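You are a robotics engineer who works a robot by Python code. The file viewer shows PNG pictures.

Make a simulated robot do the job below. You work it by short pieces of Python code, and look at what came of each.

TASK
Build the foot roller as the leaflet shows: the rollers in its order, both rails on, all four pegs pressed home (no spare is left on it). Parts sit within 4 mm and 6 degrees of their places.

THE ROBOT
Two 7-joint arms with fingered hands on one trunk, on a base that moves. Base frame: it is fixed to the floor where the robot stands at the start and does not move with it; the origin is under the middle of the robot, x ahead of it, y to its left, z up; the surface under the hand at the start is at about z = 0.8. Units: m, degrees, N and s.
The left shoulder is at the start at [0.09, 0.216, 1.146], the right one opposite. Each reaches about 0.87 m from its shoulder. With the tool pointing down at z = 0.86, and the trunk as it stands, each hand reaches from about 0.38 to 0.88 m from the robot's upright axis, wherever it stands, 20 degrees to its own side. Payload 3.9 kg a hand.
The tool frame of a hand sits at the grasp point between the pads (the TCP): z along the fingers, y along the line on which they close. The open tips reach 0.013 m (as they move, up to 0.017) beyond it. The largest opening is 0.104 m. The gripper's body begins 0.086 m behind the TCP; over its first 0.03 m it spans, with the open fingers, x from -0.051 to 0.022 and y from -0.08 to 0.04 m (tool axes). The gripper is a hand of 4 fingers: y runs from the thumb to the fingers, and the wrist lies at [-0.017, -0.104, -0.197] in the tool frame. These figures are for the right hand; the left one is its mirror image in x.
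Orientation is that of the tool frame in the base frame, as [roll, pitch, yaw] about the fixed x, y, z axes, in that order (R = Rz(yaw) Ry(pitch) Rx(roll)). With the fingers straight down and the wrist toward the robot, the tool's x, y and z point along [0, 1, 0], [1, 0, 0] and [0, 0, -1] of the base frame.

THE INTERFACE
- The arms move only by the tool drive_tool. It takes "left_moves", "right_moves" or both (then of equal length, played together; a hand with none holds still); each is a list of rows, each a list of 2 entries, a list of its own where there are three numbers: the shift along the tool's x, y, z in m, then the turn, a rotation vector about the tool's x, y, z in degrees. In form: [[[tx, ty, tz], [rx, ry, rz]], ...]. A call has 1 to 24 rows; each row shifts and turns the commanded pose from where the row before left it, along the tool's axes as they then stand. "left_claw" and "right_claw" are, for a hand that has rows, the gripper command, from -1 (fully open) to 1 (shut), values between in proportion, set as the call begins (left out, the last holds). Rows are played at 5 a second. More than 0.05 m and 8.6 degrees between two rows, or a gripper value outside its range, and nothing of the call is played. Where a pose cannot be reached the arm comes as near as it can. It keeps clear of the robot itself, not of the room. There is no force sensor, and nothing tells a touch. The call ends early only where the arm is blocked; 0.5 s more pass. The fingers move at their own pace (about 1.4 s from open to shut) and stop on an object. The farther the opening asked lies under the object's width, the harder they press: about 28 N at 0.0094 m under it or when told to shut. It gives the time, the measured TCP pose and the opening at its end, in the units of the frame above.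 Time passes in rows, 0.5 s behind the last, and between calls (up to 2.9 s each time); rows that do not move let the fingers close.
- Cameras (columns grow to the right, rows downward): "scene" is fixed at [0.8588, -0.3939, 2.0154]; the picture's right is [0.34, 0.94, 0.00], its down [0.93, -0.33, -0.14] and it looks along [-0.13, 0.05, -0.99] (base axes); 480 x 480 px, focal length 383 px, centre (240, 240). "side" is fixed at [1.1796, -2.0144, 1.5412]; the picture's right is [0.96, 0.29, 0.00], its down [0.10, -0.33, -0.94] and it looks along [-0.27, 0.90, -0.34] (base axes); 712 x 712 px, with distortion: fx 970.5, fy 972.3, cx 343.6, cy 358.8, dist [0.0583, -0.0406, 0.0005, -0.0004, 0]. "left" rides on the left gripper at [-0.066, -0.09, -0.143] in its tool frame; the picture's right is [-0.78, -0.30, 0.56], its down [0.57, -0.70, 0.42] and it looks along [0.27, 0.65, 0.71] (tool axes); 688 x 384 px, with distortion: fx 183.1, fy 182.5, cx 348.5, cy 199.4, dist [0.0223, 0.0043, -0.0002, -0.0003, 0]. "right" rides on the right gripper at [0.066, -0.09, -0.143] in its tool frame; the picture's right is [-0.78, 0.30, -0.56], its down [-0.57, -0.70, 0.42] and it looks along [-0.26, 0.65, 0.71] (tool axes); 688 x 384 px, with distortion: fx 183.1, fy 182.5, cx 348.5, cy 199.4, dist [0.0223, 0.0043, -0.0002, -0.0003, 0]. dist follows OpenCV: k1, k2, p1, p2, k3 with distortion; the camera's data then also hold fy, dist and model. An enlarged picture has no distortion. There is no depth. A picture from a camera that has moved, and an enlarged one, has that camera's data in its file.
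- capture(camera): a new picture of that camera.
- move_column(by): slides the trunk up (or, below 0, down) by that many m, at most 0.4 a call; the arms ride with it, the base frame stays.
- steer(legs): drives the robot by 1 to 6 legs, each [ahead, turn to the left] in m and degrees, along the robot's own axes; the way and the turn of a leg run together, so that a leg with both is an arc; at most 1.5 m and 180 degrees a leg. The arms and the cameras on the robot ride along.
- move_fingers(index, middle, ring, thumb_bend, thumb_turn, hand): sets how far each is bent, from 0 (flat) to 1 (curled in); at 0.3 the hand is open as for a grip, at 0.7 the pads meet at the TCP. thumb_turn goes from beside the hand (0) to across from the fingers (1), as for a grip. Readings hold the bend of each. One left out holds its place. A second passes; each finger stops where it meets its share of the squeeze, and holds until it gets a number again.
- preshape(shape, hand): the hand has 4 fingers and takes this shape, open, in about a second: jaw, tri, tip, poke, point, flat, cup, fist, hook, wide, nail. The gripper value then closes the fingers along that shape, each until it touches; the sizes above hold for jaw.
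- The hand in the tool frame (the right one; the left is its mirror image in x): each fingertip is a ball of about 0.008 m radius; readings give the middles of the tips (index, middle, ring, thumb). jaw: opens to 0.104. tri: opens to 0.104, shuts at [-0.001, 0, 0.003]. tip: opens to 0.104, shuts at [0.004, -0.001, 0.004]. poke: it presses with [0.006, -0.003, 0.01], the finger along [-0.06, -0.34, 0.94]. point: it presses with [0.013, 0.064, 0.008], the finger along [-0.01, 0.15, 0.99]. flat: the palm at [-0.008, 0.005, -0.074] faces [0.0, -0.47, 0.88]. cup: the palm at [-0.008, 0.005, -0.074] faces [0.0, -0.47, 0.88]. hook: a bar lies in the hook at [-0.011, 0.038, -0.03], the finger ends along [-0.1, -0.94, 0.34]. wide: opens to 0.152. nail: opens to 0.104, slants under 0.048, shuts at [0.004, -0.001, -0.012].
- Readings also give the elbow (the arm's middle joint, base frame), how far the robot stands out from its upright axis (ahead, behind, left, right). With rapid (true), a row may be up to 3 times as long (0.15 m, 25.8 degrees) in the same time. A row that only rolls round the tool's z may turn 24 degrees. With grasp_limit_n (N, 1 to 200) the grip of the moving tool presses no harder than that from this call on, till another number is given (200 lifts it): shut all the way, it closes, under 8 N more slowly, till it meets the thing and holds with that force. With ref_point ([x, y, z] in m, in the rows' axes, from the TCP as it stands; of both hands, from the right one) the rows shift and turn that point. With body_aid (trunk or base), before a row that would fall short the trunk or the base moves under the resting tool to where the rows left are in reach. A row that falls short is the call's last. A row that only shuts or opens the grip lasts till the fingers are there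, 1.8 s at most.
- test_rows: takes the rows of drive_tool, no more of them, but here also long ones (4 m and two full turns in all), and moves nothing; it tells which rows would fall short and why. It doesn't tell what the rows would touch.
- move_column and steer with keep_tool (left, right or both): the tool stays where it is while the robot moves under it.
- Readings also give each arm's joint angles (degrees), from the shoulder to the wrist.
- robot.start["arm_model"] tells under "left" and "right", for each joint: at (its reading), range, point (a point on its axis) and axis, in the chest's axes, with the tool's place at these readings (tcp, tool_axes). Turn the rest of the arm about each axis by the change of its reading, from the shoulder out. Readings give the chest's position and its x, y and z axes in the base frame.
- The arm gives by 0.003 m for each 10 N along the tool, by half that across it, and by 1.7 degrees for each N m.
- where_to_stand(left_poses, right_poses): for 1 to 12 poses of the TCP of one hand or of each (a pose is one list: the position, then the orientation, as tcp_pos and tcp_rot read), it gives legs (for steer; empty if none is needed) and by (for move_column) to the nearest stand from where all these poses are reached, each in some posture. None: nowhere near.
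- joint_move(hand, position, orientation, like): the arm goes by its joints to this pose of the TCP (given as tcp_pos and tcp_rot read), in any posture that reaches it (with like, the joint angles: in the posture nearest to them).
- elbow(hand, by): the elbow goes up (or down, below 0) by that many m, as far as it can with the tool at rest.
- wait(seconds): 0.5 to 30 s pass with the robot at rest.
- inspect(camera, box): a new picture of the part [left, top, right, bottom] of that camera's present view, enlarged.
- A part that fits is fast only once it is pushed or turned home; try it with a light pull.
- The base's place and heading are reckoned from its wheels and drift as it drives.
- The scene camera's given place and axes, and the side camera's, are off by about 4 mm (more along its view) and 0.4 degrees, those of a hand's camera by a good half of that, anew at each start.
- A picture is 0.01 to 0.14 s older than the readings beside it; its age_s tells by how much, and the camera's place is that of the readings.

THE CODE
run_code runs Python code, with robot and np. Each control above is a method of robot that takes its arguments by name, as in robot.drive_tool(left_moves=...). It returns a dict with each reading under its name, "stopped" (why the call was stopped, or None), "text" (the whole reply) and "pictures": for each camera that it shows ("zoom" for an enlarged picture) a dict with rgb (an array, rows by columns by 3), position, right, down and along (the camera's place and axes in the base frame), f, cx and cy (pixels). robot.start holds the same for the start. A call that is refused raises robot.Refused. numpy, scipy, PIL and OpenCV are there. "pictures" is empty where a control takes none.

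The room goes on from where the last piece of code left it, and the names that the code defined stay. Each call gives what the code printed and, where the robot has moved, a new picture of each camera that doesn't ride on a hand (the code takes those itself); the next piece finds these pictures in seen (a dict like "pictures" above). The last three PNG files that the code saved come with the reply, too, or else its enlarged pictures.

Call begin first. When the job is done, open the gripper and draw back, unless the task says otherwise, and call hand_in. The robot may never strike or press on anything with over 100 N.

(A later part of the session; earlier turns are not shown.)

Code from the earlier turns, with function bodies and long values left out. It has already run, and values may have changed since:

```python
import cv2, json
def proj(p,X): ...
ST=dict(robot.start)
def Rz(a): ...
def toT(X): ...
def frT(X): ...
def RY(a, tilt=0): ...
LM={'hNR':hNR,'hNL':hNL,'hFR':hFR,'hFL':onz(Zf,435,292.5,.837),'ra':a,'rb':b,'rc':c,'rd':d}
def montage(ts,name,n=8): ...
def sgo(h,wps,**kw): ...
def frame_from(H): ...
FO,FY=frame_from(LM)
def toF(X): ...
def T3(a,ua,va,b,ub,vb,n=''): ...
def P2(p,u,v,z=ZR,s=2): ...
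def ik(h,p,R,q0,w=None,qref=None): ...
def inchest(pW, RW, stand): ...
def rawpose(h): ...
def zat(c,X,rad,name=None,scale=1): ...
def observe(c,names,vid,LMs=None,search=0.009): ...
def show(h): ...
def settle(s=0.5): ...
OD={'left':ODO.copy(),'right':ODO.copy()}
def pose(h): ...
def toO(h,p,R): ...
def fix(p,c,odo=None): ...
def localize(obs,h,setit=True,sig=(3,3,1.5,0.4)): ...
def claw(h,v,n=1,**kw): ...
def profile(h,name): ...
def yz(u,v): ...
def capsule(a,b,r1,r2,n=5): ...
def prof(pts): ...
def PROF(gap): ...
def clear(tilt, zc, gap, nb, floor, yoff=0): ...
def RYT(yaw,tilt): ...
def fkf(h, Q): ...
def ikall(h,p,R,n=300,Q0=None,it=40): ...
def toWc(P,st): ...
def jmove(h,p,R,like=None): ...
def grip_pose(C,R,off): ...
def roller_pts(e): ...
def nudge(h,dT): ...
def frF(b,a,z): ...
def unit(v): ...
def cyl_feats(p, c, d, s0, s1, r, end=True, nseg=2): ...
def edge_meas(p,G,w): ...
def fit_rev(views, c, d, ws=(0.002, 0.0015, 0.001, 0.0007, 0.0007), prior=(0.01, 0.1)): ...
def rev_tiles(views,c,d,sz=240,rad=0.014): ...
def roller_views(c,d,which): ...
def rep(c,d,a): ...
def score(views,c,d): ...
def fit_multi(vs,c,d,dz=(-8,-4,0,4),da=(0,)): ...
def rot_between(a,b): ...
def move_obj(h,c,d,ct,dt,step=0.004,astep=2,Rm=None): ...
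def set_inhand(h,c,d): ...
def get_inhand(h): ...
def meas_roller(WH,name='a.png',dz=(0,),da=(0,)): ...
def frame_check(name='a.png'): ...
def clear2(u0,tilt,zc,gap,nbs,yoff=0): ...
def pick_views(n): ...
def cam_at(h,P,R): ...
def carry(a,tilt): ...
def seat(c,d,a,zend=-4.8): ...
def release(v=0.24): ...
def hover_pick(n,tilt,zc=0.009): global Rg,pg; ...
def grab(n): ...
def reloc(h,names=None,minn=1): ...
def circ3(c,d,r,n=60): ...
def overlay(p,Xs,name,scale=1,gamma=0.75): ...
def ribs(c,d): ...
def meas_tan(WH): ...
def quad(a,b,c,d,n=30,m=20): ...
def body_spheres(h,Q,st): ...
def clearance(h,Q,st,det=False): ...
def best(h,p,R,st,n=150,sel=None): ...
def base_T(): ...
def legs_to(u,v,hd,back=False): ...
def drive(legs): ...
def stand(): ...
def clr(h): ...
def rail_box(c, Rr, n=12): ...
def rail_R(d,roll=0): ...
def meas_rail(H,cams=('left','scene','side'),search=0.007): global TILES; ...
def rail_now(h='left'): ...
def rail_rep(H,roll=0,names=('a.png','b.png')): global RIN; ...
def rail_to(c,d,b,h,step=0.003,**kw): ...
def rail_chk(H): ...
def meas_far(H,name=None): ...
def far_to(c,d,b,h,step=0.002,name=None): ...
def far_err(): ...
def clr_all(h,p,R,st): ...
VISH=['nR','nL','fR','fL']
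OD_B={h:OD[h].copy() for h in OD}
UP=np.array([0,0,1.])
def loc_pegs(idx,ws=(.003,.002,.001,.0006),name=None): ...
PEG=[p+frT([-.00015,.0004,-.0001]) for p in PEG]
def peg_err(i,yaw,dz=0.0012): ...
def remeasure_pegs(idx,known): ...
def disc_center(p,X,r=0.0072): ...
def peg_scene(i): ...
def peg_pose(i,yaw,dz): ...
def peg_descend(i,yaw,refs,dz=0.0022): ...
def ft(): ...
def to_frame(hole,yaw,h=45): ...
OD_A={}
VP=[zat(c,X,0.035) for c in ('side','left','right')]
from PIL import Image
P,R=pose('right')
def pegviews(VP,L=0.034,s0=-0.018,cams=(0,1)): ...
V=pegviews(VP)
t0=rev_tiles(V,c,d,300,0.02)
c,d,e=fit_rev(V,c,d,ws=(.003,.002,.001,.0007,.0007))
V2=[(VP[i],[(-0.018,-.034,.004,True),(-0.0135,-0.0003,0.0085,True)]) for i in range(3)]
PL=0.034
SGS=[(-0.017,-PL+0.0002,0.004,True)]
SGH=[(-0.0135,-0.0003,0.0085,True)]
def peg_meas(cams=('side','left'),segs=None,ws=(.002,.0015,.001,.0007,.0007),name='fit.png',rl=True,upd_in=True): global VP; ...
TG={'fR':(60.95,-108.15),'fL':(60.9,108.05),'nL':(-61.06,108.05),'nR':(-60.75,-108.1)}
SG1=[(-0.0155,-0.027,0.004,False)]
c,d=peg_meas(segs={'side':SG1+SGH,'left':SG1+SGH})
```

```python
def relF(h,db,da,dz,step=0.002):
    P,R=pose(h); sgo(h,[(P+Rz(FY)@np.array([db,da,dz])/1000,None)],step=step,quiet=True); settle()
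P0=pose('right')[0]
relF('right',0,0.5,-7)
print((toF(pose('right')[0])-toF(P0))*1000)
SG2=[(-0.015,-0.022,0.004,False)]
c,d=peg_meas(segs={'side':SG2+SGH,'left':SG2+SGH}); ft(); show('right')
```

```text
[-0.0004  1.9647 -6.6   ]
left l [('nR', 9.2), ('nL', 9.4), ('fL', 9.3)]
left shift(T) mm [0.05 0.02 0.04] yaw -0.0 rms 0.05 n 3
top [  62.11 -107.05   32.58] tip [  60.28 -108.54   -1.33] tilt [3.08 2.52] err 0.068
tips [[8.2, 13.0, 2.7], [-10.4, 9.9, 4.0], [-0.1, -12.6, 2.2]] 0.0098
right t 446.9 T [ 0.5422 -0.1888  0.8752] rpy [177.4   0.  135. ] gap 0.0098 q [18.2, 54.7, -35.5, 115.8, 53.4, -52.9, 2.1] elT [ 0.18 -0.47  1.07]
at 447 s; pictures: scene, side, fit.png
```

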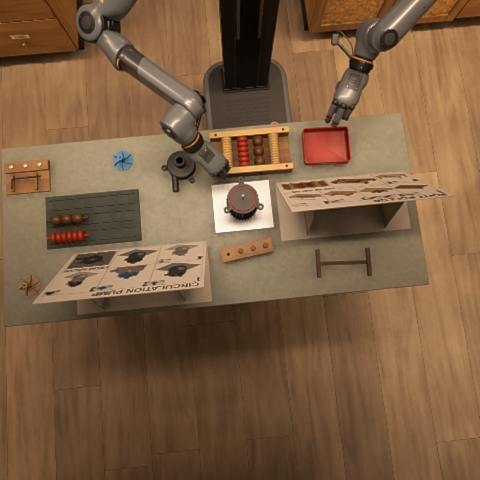

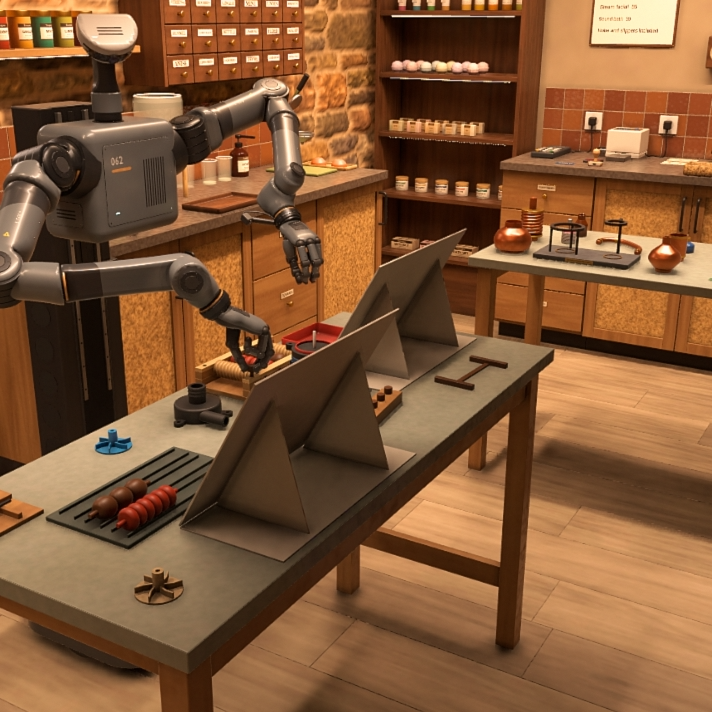

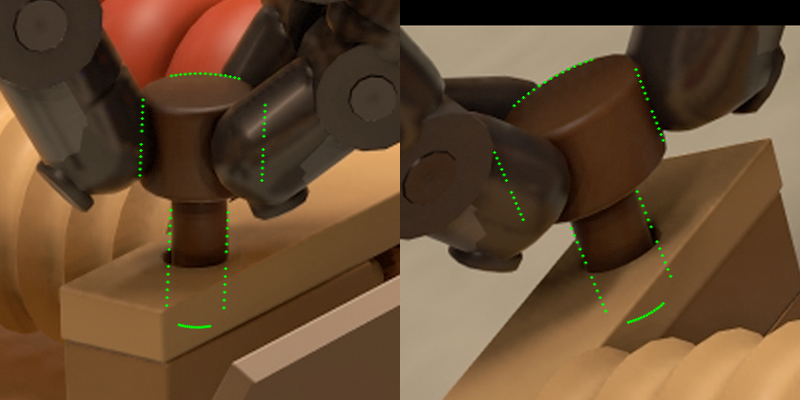

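```python
relF('right',-0.2,-0.6,-4,step=0.001)
c,d=peg_meas(segs={'side':[(-0.0145,-0.019,0.004,False)]+SGH,'left':[(-0.0145,-0.019,0.004,False)]+SGH},upd_in=False); ft(); show('right')
```

```text
left l [('nR', 9.3), ('nL', 9.4), ('fL', 9.4)]
left shift(T) mm [1.35 0.12 0.21] yaw -0.05 rms 0.02 n 3
top [  61.49 -106.87   29.49] tip [  59.79 -108.52   -4.42] tilt [2.87 2.78] err 0.102
tips [[8.2, 12.1, 4.3], [-10.2, 8.7, 2.8], [1.4, -13.0, 3.1]] 0.0093
right t 448.6 T [ 0.542  -0.1894  0.8726] rpy [177.4   0.  135. ] gap 0.0093 q [18.1, 54.5, -35.7, 115.4, 53.2, -52.5, 1.9] elT [ 0.18 -0.47  1.07]
at 449 s; pictures: scene, side, fit.png
```

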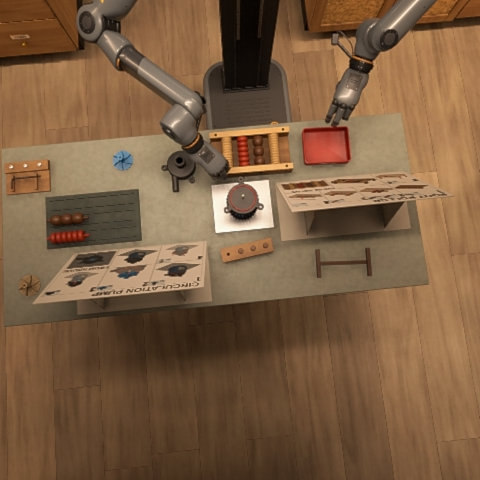

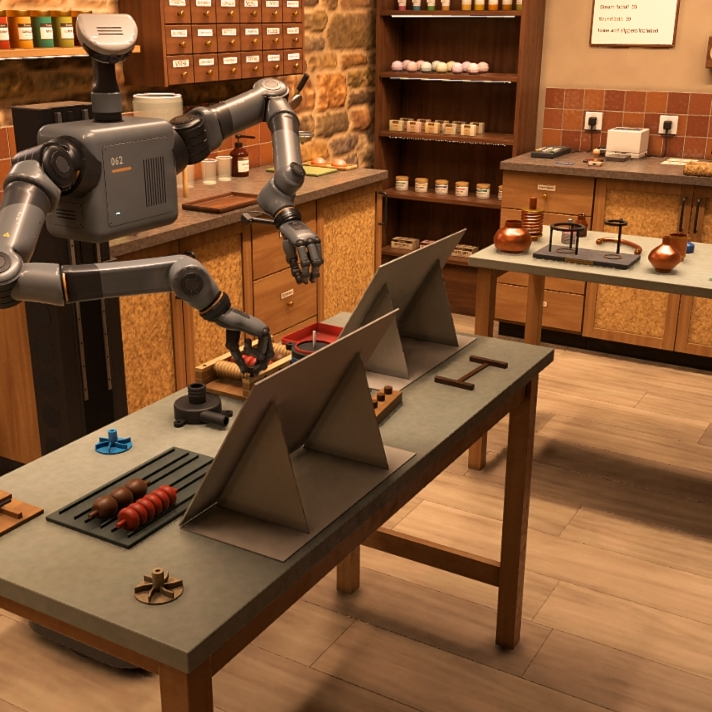

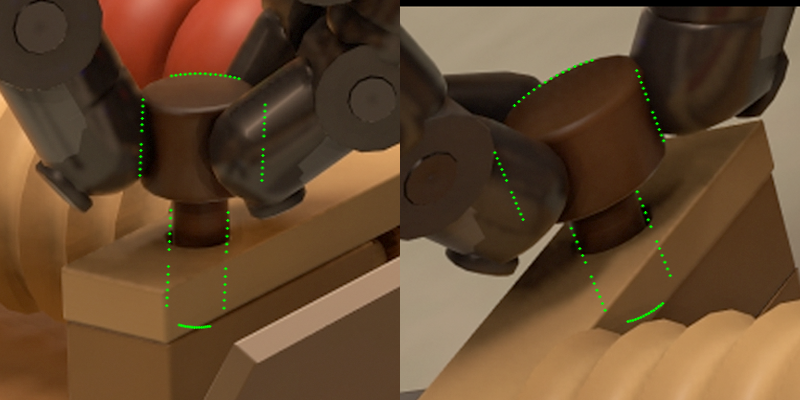

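```python
relF('right',-0.2,-0.4,-3.3,step=0.001)
c,d=peg_meas(segs={'side':SGH,'left':SGH},upd_in=False); ft()
claw('right',0.5); settle()
p=[zat(k,frF(61,-108,18),0.03) for k in ('side','left')]
Image.fromarray(np.hstack([cv2.resize(np.asarray(q['rgb']).astype(np.uint8),(500,500)) for q in p])).save('rel.png')
```

```text
left l [('nR', 9.2), ('nL', 9.4), ('fL', 9.3)]
left shift(T) mm [-0.05  0.03  0.08] yaw 0.01 rms 0.03 n 3
top [  62.31 -107.4    28.78] tip [  59.67 -108.46   -5.1 ] tilt [4.46 1.78] err 0.042
tips [[8.2, 12.1, 4.3], [-11.0, 10.3, 4.5], [-0.5, -12.6, 2.0]] 0.0097
right claw 0.5 gap 0.0281 tips [[9.0, 20.9, 3.8], [-10.6, 21.4, 3.1], [-30.0, -6.9, -54.7], [0.0, -21.2, 2.0]] [0.6, 0.6, 0.96, 0.59, 1.0]
at 452 s; pictures: scene, side, fit.png, rel.png
```

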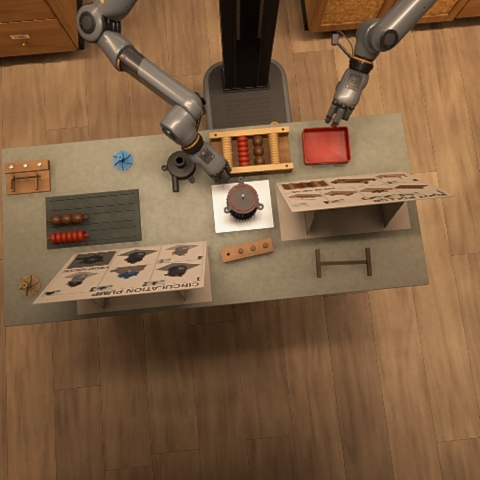

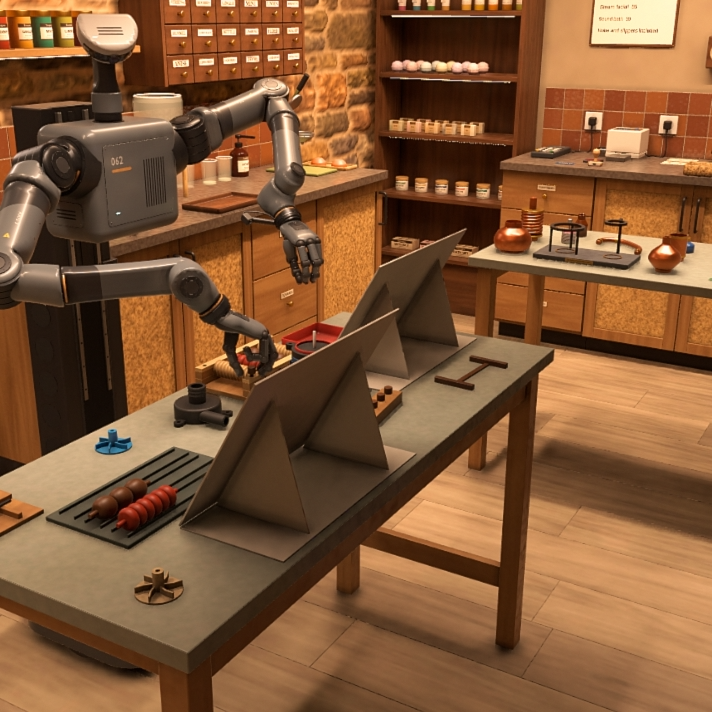

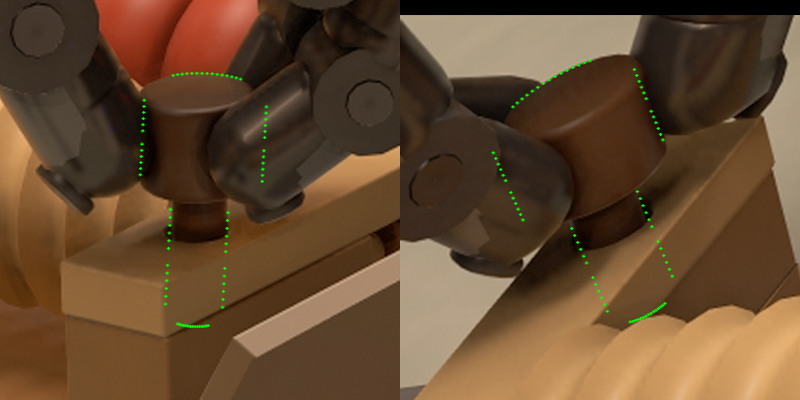

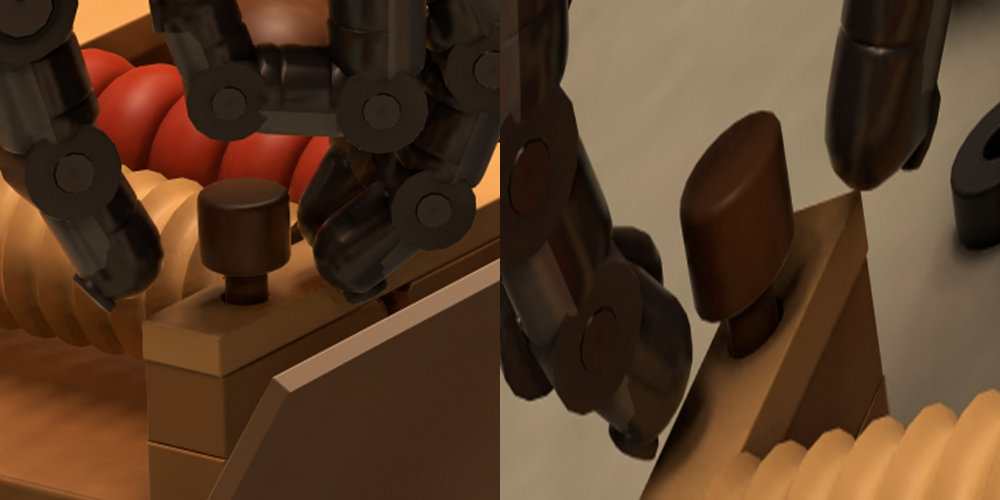

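```python
P,R=pose('right')
sgo('right',[(P+[0,0,.03],None,0.008),(P+[0,0,.08],None,0.02)],quiet=True); settle()
VISH=['nR','nL','fL']
reloc('left',VISH); reloc('right',VISH)
o=observe('side',['nR','nL','fL'],'s')
for ob in o:
    p=fix(ob['p'],'side'); X=LM[ob['lm']]; print(ob['lm'],((proj(p,X)[0]-ob['uv'])/p['f']*np.linalg.norm(X-p['position'])*1000).round(2))
def meas_head(hole,ztop,cams,name='head.png',ws=(.003,.002,.001,.0007,.0007)):
    c=frF(*TG[hole],ztop); ps=[zat(k,c-[0,0,.007],0.025) for k in cams]; ps=[p for p in ps if p is not None]
    V=[(p,SGH) for p in ps]
    c,d,e=fit_rev(V,c,UP,ws=ws,prior=(0.01,0.02))
    print(hole,'head top',(toF(c)*1000).round(2),'tilt',np.degrees((Rz(FY).T@d)[:2]).round(2),'err',round(e,3))
    montage(rev_tiles(V,c,d,400,0.022),name,len(V)); return c,d
PH={}
PH['fR']=meas_head('fR',28.7,('side','left','right'))
```

```text
left l [('nR', 9.1), ('nL', 9.3), ('fL', 9.3)]
left shift(T) mm [-1.58 -0.13  0.36] yaw 0.02 rms 0.02 n 3
right r [('nR', 9.3), ('nL', 9.3), ('fL', 9.2)]
right shift(T) mm [-0.62 -0.53 -0.77] yaw -0.05 rms 0.03 n 3
side s [('nR', 9.2)]
nR [-0.04  0.03]
fR head top [  60.82 -108.37   28.8 ] tilt [ 0.02 -0.58] err 0.059
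at 454 s; pictures: scene, side, head.png
```

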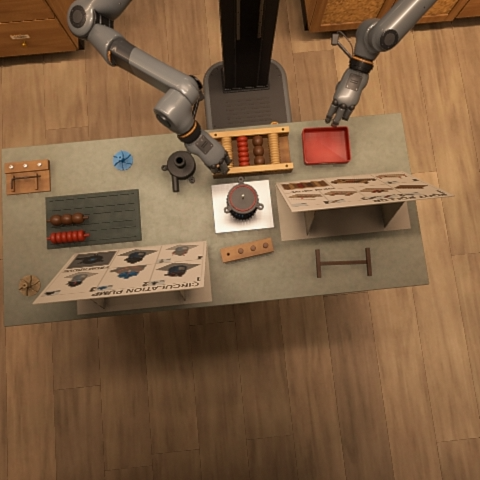

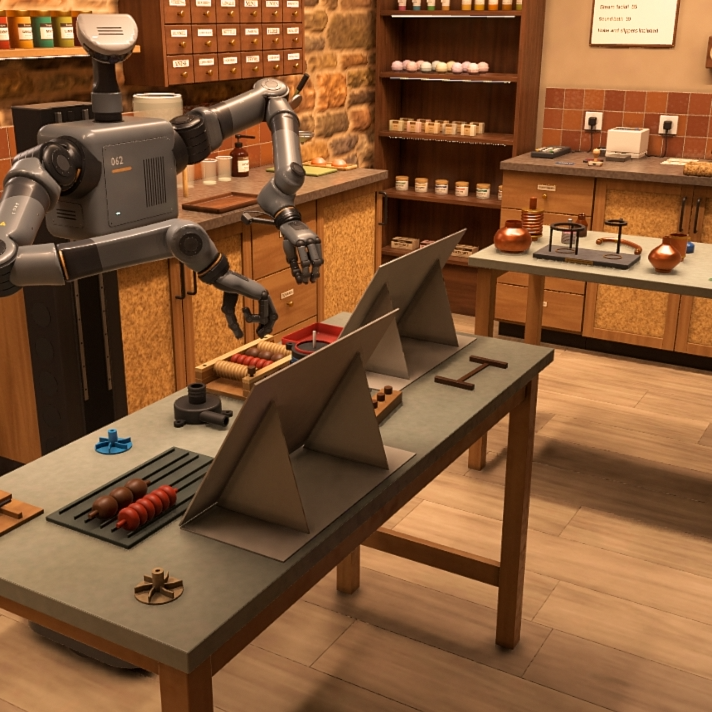

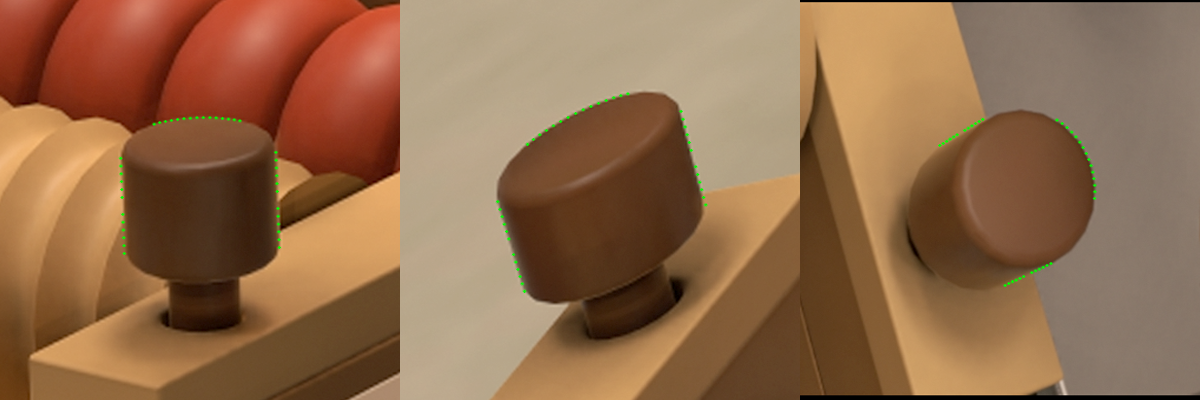

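```python
def peg_pose(i,yaw,dz): R=RY(yaw); return PEG[i]+[0,0,dz]-R@np.array([-.0003,.0008,0]),R
def to_block(i,yaw,vis):
    global OD_B
    P,R=pose('right'); sgo('right',[(np.array([*P[:2],1.03]),None,0.02),(frT([.56,-.20,1.03]),RY(30),0.02)],quiet=True); clr('right')
    OD_B={h:OD[h].copy() for h in OD}
    remeasure_pegs(vis,None)
    claw('right',0.53)
    drive([[0.14,0]]); OD['right']=OD_A['right'].copy(); print(base_T())
    sgo('right',[(*peg_pose(i,yaw,.17),0.02),(*peg_pose(i,yaw,.07),0.02)],quiet=True); settle()
    tl=loc_pegs(vis,ws=(.005,.003,.002,.001,.0006)); show('right'); clr('right'); return tl
print([toT(p).round(4) for p in PEG])
tl=to_block(1,10,[1,2,3]); montage(tl,'pegs.png',3)
```

```text
[array([ 0.8018, -0.1813,  0.8345]), array([ 0.7974, -0.1416,  0.8345]), array([ 0.793 , -0.102 ,  0.8345]), array([ 0.7887, -0.0624,  0.8345])]
  clearance {'upper': 489, 'fore': 311, 'wrist': 242, 'palm': 181, 'cam': 279, 'thumb': 196, 'fing': 133}
[array([1.34, 0.24, 0.  ]), array([0.57, 0.12, 0.  ]), array([-0.25, -0.02,  0.  ])] [np.float64(39.88), np.float64(39.83)]
right claw 0.53 gap 0.0256 tips [[9.6, 19.4, 3.6], [-10.9, 19.0, 2.8], [-30.5, -6.9, -54.9], [-0.9, -19.1, 1.9]] [0.61, 0.61, 0.96, 0.6, 1.0] 
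[0.14, 0] [ 0.136 -0.028  0.226] None
(np.float64(0.13587216312883255), np.float64(-0.027823631889499982), np.float64(0.2264249404293004))
peg loc shift [0.33 1.81 0.39] med 0.08
right t 462.0 T [ 0.8023 -0.1396  0.9013] rpy [-179.7   -0.2  100.1] gap 0.024 q [40.6, 37.7, -47.5, 93.4, 30.3, -65.8, 44.6] elT [ 0.43 -0.38  1.07] 
  clearance {'upper': 278, 'fore': 119, 'wrist': 97, 'palm': 72, 'cam': 59, 'thumb': 67, 'fing': 90}
at 462 s; pictures: scene, side, pegs.png
```

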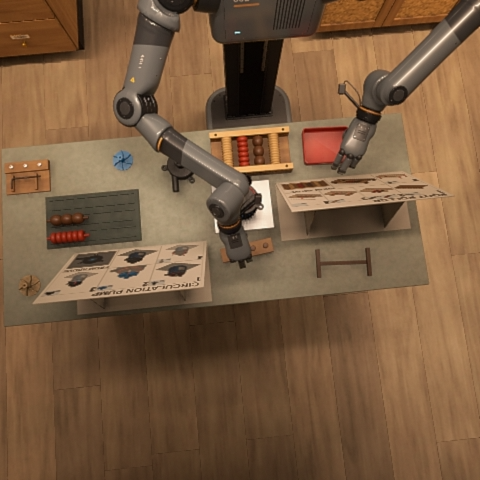

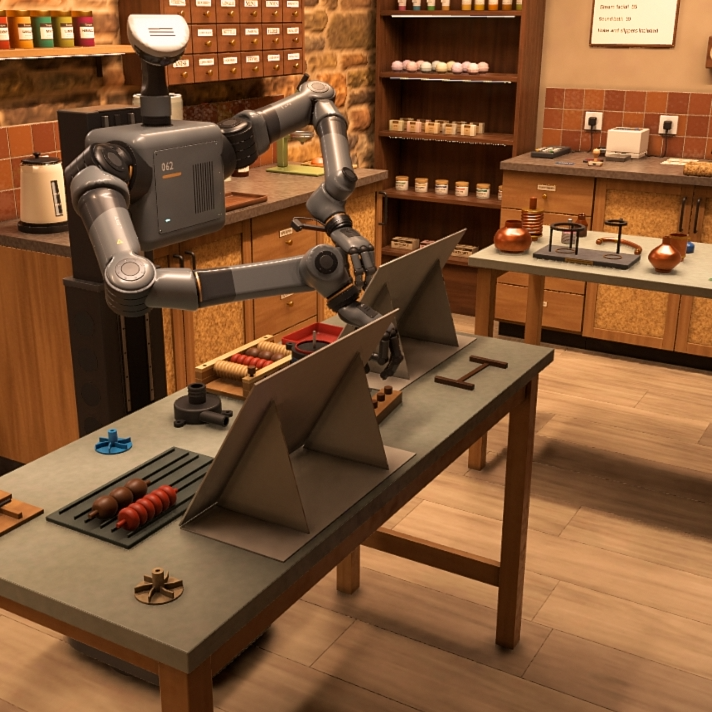

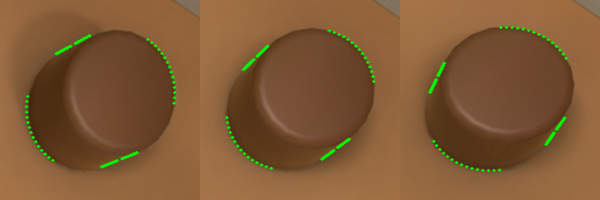

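```python
def pred_clr(h,p,R):
    st=stand(); Q,P_,m=ikall(h,*inchest(p,R,st),n=200,it=30)
    if not len(Q): return None
    q0=np.array(ST[h+'_joint angles']); i=np.argmin(np.abs(Q-q0).sum(1))
    return Q[i].round(0),clearance(h,Q[i],st,True)
for yaw in (-10,0,10,20,30):
    print(yaw,pred_clr('right',*peg_pose(1,yaw,.002)))
```

```text
-10 (array([ 41.,  33., -56.,  85.,  17., -68.,  70.]), {'upper': 255, 'fore': 48, 'wrist': 33, 'palm': 35, 'cam': 33, 'thumb': 46, 'fing': 78})
0 (array([ 35.,  30., -48.,  85.,  17., -64.,  54.]), {'upper': 252, 'fore': 53, 'wrist': 36, 'palm': 38, 'cam': 42, 'thumb': 46, 'fing': 83})
10 (array([ 37.,  35., -51.,  87.,  25., -58.,  46.]), {'upper': 269, 'fore': 63, 'wrist': 41, 'palm': 42, 'cam': 40, 'thumb': 48, 'fing': 89})
20 (array([ 38.,  37., -50.,  87.,  33., -53.,  33.]), {'upper': 277, 'fore': 75, 'wrist': 45, 'palm': 47, 'cam': 28, 'thumb': 51, 'fing': 94})
30 (array([ 39.,  38., -50.,  86.,  43., -50.,  19.]), {'upper': 280, 'fore': 80, 'wrist': 50, 'palm': 52, 'cam': 25, 'thumb': 56, 'fing': 99})
at 462 s; pictures: none, as the robot has not moved
```

```python
sgo('right',[peg_pose(1,10,.03)],step=0.01,quiet=True); settle(); tl=loc_pegs([1,2,3])
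TL=[]
def refs(idx=[2,3]):
    global TL
    TL=loc_pegs(idx)
peg_descend(1,10,refs)
montage(tl+TL,'pegs.png',5)
p=zat('right',PEG[1]-[0,0,.005],0.04,'grip.png'); ft()
```

```text
peg loc shift [-0.28  0.29 -0.24] med 0.08
peg loc shift [-0.78 -1.43 -0.33] med 0.07
peg loc shift [ 0.79  0.43 -0.73] med 0.08
peg err (T, mm) [ 0.38 -0.04 -0.68]
peg loc shift [ 0.03 -0.11 -0.29] med 0.09
peg err (T, mm) [1.64 0.68 1.13]
peg loc shift [-0.06 -0.63  0.03] med 0.07
peg err (T, mm) [-1.45 -1.85 -0.83]
  clearance {'upper': 273, 'fore': 62, 'wrist': 39, 'palm': 40, 'cam': 38, 'thumb': 46, 'fing': 88}
tips [[9.6, 19.4, 3.6], [-11.1, 20.5, 4.2], [0.3, -20.4, 3.6]] 0.024
at 469 s; pictures: scene, side, pegs.png, grip.png
```

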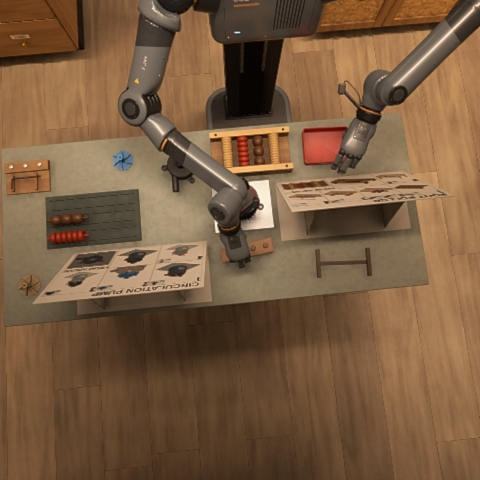

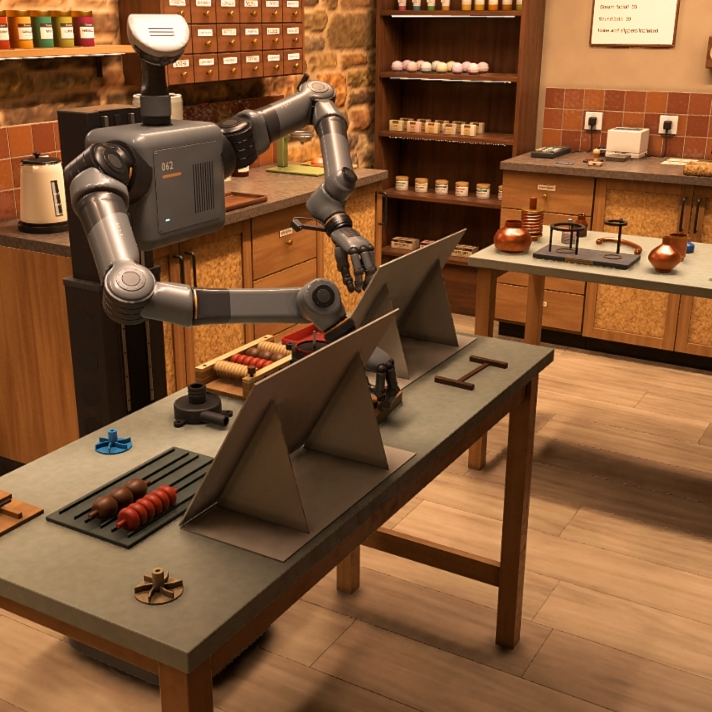

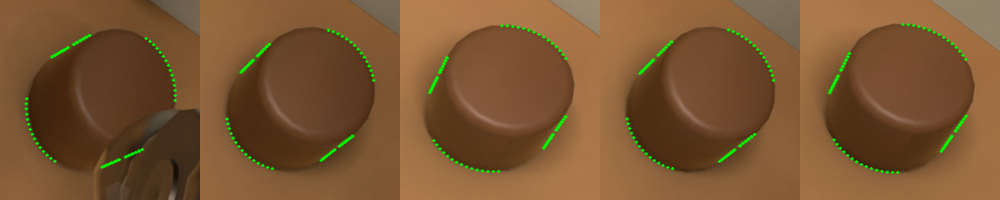

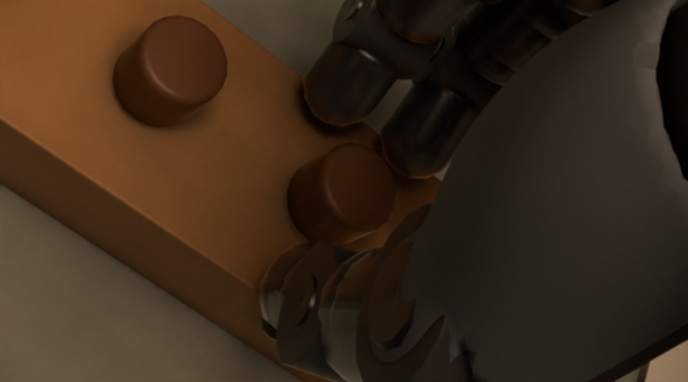

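```python
def peg_align(i,yaw,refs,dz=0.0022,n=5,tol=0.0007):
    e=peg_err(i,yaw,dz)
    for k_ in range(n):
        if np.abs(e).max()<tol: break
        P,R=pose('right'); sgo('right',[(P-e*0.75,None)],step=0.001,quiet=True); settle(); refs(); e=peg_err(i,yaw,dz)
    return e
e=peg_align(1,10,refs)
```

```text
peg err (T, mm) [-1.45 -1.85 -0.83]
peg loc shift [-0.22  0.31 -0.51] med 0.07
peg err (T, mm) [-0.2   1.62  0.26]
peg loc shift [-0.31 -0.63  1.87] med 0.06
peg err (T, mm) [-0.19 -0.28  2.13]
peg loc shift [ 1.62  1.96 -0.54] med 0.09
peg err (T, mm) [ 2.04  0.91 -0.01]
peg loc shift [ 0.09 -0.99  0.29] med 0.06
peg err (T, mm) [-0.71 -0.7   0.08]
peg loc shift [-1.51  0.34 -0.76] med 0.08
peg err (T, mm) [ 0.29 -1.27 -1.18]
at 476 s; pictures: scene, side, 1788_zoom.png, 1793_zoom.png, 1795_zoom.png
```

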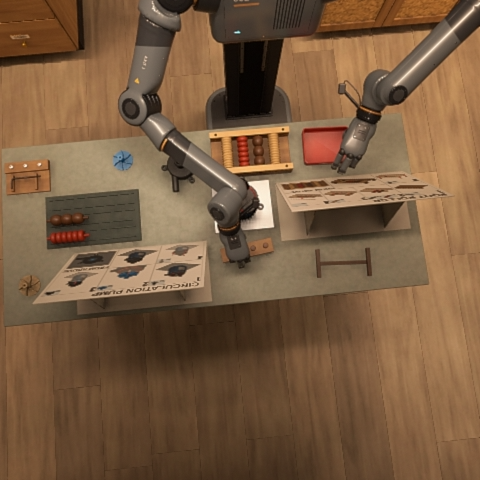

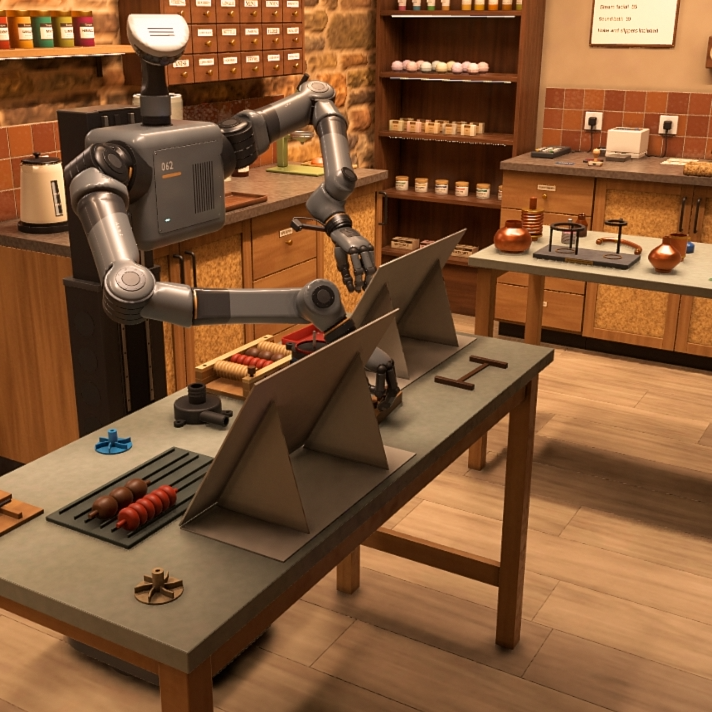

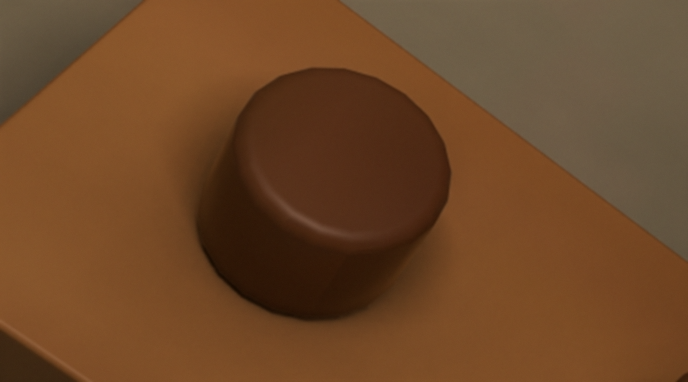

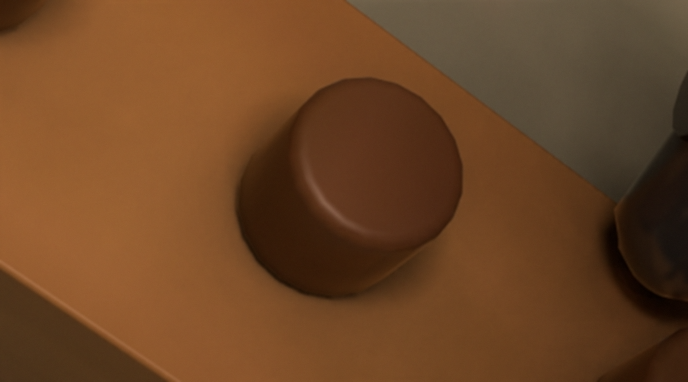

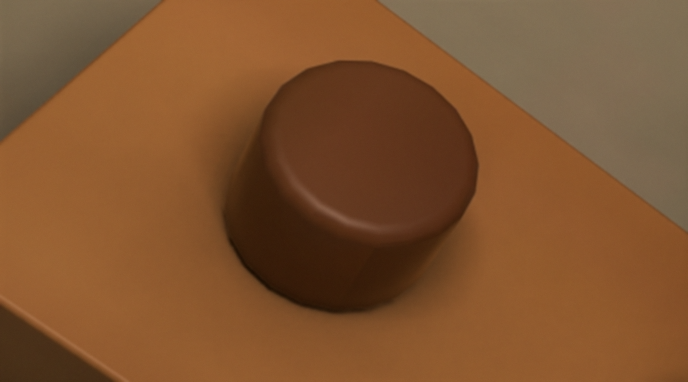

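```python
def peg_align(i,yaw,refs,dz=0.0022,n=8):
    e=peg_err(i,yaw,dz)
    for k_ in range(n):
        if np.hypot(*e[:2])<0.0011 and -0.0004<e[2]<0.0009: return True
        P,R=pose('right'); sgo('right',[(P-e*0.6,None)],step=0.001,quiet=True); settle(); refs(); e=peg_err(i,yaw,dz)
    return np.hypot(*e[:2])<0.0011 and -0.0004<e[2]<0.0009
ok=peg_align(1,10,refs); print(ok)
if ok:
    claw('right',1,grasp_limit_n=8); settle(); refs()
    p=zat('right',PEG[1]-[0,0,.005],0.04,'grip.png'); ft()
```

```text
peg err (T, mm) [ 0.29 -1.27 -1.18]
peg loc shift [-0.7  -0.16  0.9 ] med 0.07
peg err (T, mm) [-0.49 -0.72  0.32]
True
right claw 1 gap 0.0091 tips [[8.0, 13.0, 4.2], [-11.0, 10.1, 4.3], [-29.4, -7.3, -54.2], [0.1, -16.6, 3.7]] [0.66, 0.68, 0.95, 0.66, 1.0] 
peg loc shift [-1.16 -0.36  0.16] med 0.21
tips [[8.0, 13.0, 4.2], [-10.8, 10.3, 2.6], [0.8, -12.8, 2.7]] 0.0098
at 479 s; pictures: scene, side, grip.png
```

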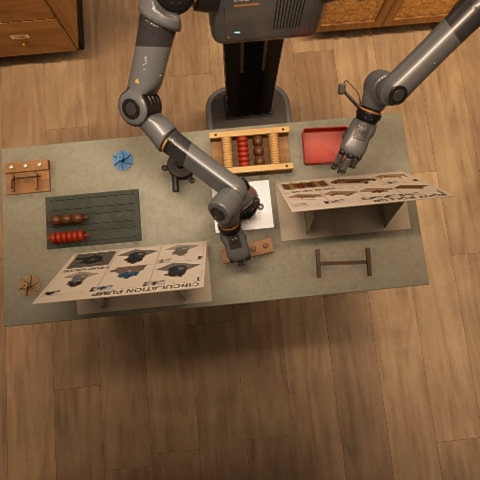

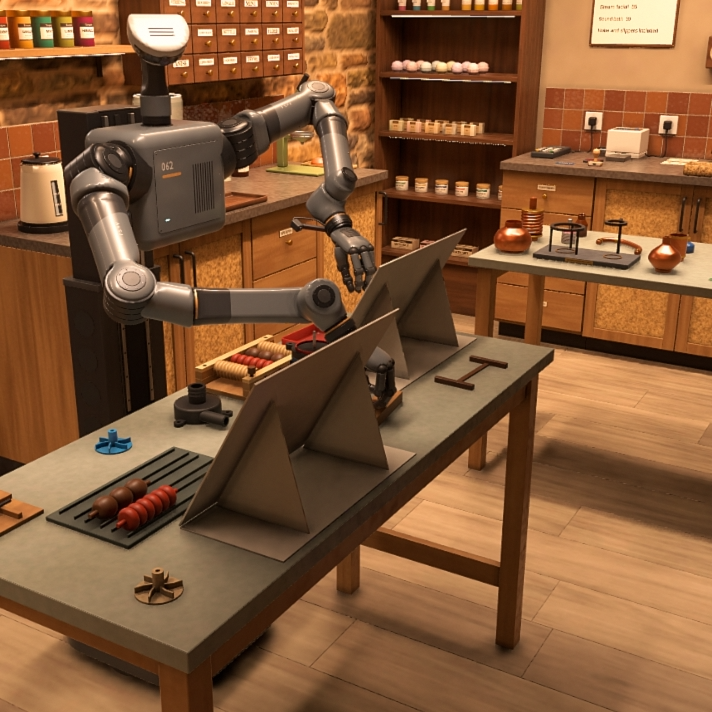

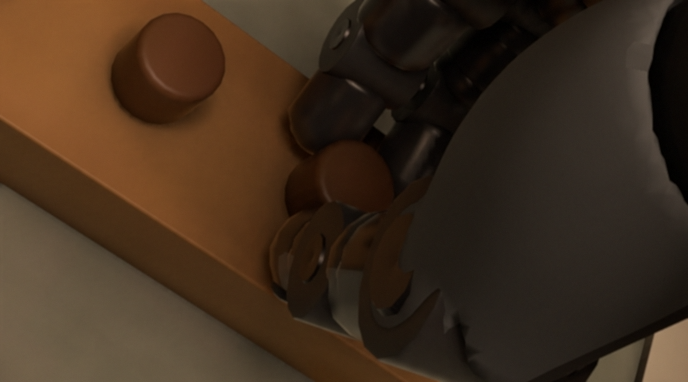

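```python
def lift_peg(i):
    tl=[]
    for dz,st in ((.012,.003),(.018,.005),(.03,.01)):
        P,R=pose('right'); sgo('right',[(P+[0,0,dz],None)],step=st,quiet=True); settle(); ft()
        P,R=pose('right'); p=zat('right',P-[0,0,.015],0.045); tl.append(np.asarray(p['rgb']).astype(np.uint8)[:,152:536])
    Image.fromarray(np.hstack(tl)).save('lift.png')
lift_peg(1)
```

```text
tips [[8.1, 12.3, 4.5], [-10.9, 9.7, 4.0], [0.1, -14.3, 2.8]] 0.0079
tips [[8.1, 12.3, 4.5], [-10.9, 9.7, 4.0], [0.1, -14.3, 2.8]] 0.0079
tips [[8.1, 12.3, 4.5], [-10.4, 9.2, 4.6], [0.1, -14.3, 2.8]] 0.0075
at 484 s; pictures: scene, side, lift.png
```

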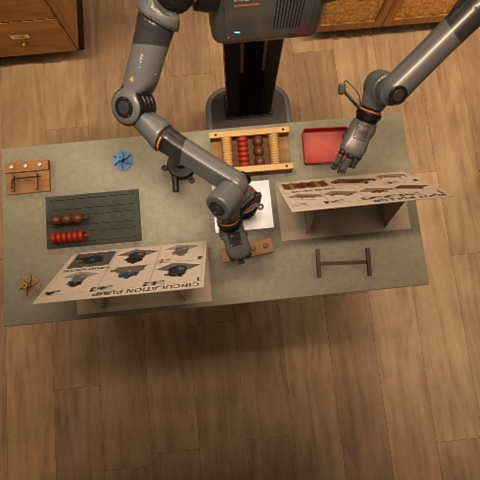

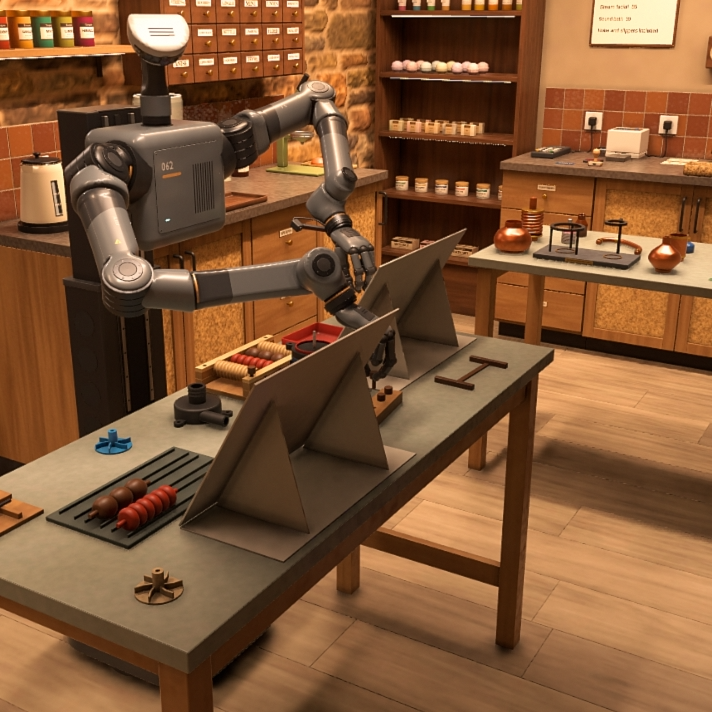

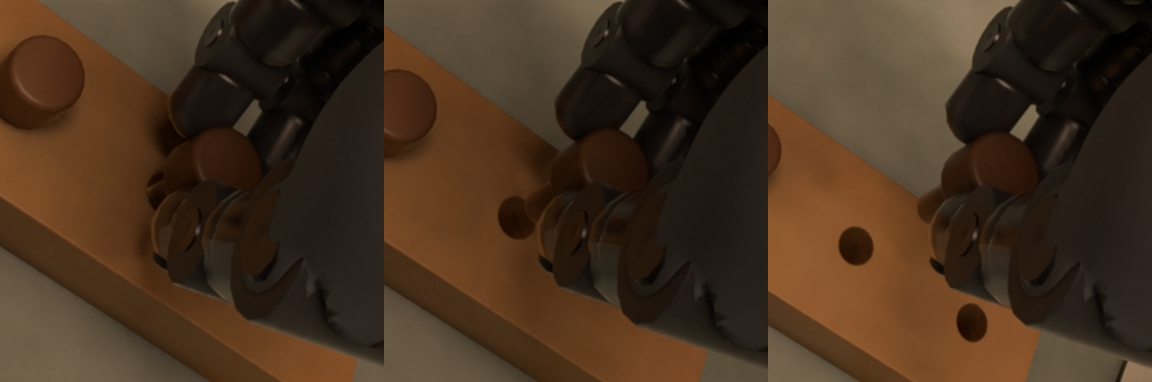

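```python
def to_frame2(X,yaw):
    P,R=pose('right'); sgo('right',[(np.array([*P[:2],1.02]),None,0.02),(frT([.70,-.20,1.03]),RY(30),0.02)],quiet=True); clr('right')
    OD_A['right']=OD['right'].copy()
    drive([[-0.14,0]]); OD['right']=OD_B['right'].copy(); OD['left']=OD_B['left'].copy(); print(base_T())
    sgo('right',[(X+[0,0,.06],RY(yaw),0.02),(X,RY(yaw),0.02)],quiet=True); settle(); ft()
    localize(observe('right',VISH,'r',search=0.012),'right',sig=(5,5,1.5,.5)); localize(observe('left',VISH,'l',search=0.012),'left',sig=(5,5,1.5,.5))
    show('right'); clr('right')
to_frame2(frF(40,-20,85),45)
P,R=pose('right'); set_inhand('right',P+R@np.array([.0004,.0008,.001]),UP)
c,d=peg_meas(ws=(.004,.003,.002,.001,.0007,.0007))
```

```text
clearance {'upper': 397, 'fore': 269, 'wrist': 210, 'palm': 167, 'cam': 220, 'thumb': 160, 'fing': 140}
[-0.14, 0] [-0.007 -0.028 -0.074] None
(np.float64(-0.006738060894149432), np.float64(-0.028327620098585853), np.float64(-0.07357505957070032))
tips [[8.1, 12.3, 4.5], [-10.4, 9.2, 4.6], [-0.2, -13.9, 3.4]] 0.0068
right r [('nL', 9.4), ('fL', 9.3)]
right shift(T) mm [1.42 1.04 0.85] yaw -0.01 rms 0.02 n 2
left l [('nR', 9.2), ('nL', 9.4), ('fL', 9.3)]
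left shift(T) mm [-0.01  0.87  0.41] yaw 0.08 rms 0.01 n 3
right t 491.9 T [ 0.5266 -0.0985  0.928 ] rpy [-179.9   -0.3  134.7] gap 0.0068 q [30.1, 48.8, -43.8, 121.3, 46.0, -64.9, 18.6] elT [ 0.23 -0.44  1.07] 
  clearance {'upper': 440, 'fore': 205, 'wrist': 137, 'palm': 88, 'cam': 210, 'thumb': 102, 'fing': 54}
left l [('nR', 9.2), ('nL', 9.4), ('fL', 9.3)]
left shift(T) mm [-0.03  0.04  0.09] yaw 0.01 rms 0.03 n 3
top [ 42.94 -17.92  85.16] tip [ 44.37 -17.07  51.2 ] tilt [-2.4  -1.43] err 0.066
at 492 s; pictures: scene, side, fit.png
```

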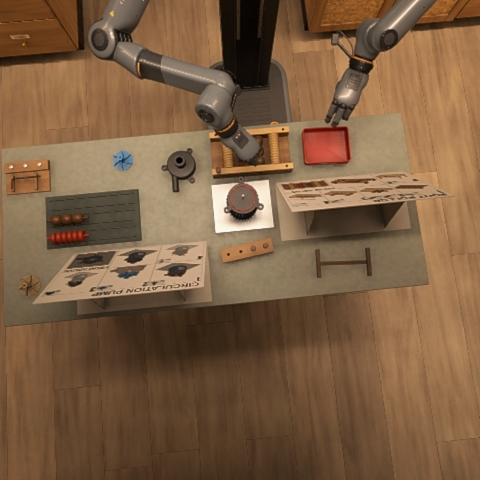

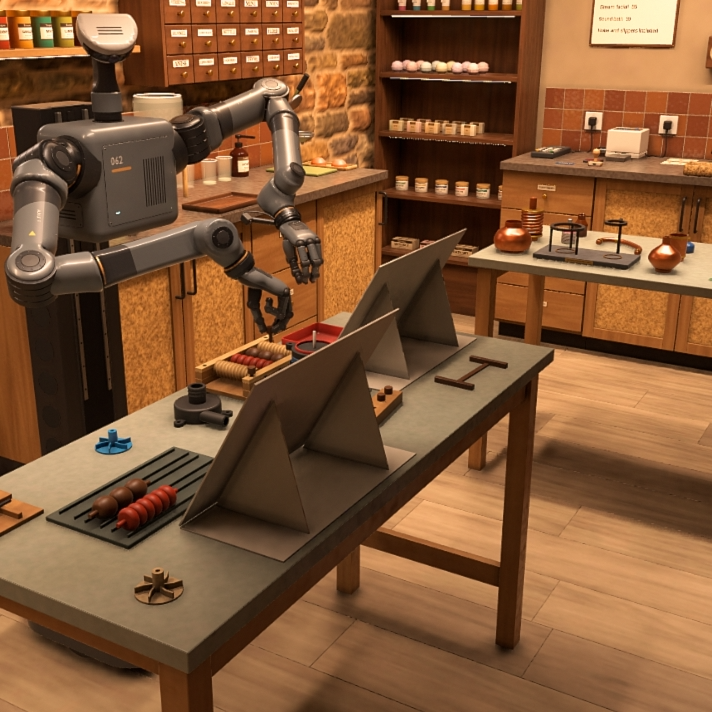

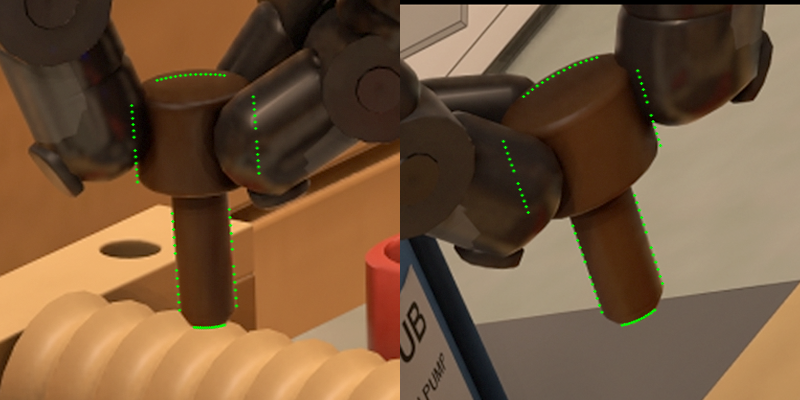

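```python
def obj_goal(h,ct,dt,yawd=0):
    c,d=get_inhand(h); P,R=pose(h); Q=Rz(yawd)@rot_between(d,dt); return ct+Q@(P-c),Q@R
def hand_gap(p,R):
    st=stand(); q=pred_clr('right',p,R)[0]
    X,r,N=body_spheres('right',q[None],st); X2,r2,N2=body_spheres('left',np.array(ST['left_joint angles'])[None],st)
    D=np.linalg.norm(X[0][:,None]-X2[0][None],axis=2)-np.array(r)[:,None]-np.array(r2)[None]; i,j=np.unravel_index(D.argmin(),D.shape); return round(D.min()*1000),N[i],N2[j]
for y in (0,-15,15):
    g=obj_goal('right',frF(*TG['fL'],29),UP,y); print(y,pred_clr('right',*g),hand_gap(*g))
    g=obj_goal('right',frF(*TG['fL'],85),UP,y); print('   ',hand_gap(*g))
```

```text
0 (array([ 39.,  25., -55.,  99.,  35., -66.,  23.]), {'upper': 325, 'fore': 148, 'wrist': 108, 'palm': 69, 'cam': 197, 'thumb': 107, 'fing': 41}) (91, 'cam', 'fing')
    (103, 'cam', 'fing')
-15 (array([ 33.,  18., -52.,  99.,  20., -73.,  35.]), {'upper': 323, 'fore': 163, 'wrist': 118, 'palm': 71, 'cam': 208, 'thumb': 112, 'fing': 38}) (64, 'cam', 'fing')
    (78, 'cam', 'fing')
15 (array([ 42.,  27., -54.,  97.,  48., -63.,   5.]), {'upper': 323, 'fore': 134, 'wrist': 100, 'palm': 67, 'cam': 178, 'thumb': 100, 'fing': 46}) (103, 'palm', 'fing')
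    (105, 'fing', 'fing')
at 492 s; pictures: none, as the robot has not moved
```

```python
sgo('right',[(*obj_goal('right',frF(*TG['fL'],85),UP),0.015)],quiet=True)
sgo('right',[(*obj_goal('right',frF(*TG['fL'],57),UP),0.008)],quiet=True); settle()
reloc('left',VISH); reloc('right',VISH); ft()
c,d=get_inhand('right'); print(toF(c)*1000)
VP=[zat(k,frF(*TG['fL'],30),0.035) for k in ('side','left','right','scene')]
Image.fromarray(np.hstack([cv2.resize(np.asarray(q['rgb']).astype(np.uint8),(400,400)) for q in VP if q is not None])).save('vp.png')
```

```text
left l [('nR', 9.2), ('nL', 9.4), ('fL', 9.3)]
left shift(T) mm [-0.   -0.01  0.02] yaw -0.0 rms 0.02 n 3
right r [('nL', 9.3), ('fL', 9.2)]
right shift(T) mm [-1.36  1.72  0.72] yaw 0.03 rms 0.02 n 2
tips [[8.1, 12.3, 4.5], [-10.4, 9.2, 4.6], [-0.2, -13.9, 3.4]] 0.0073
[ 60.3392 108.7557  57.1528]
at 496 s; pictures: scene, side, vp.png
```

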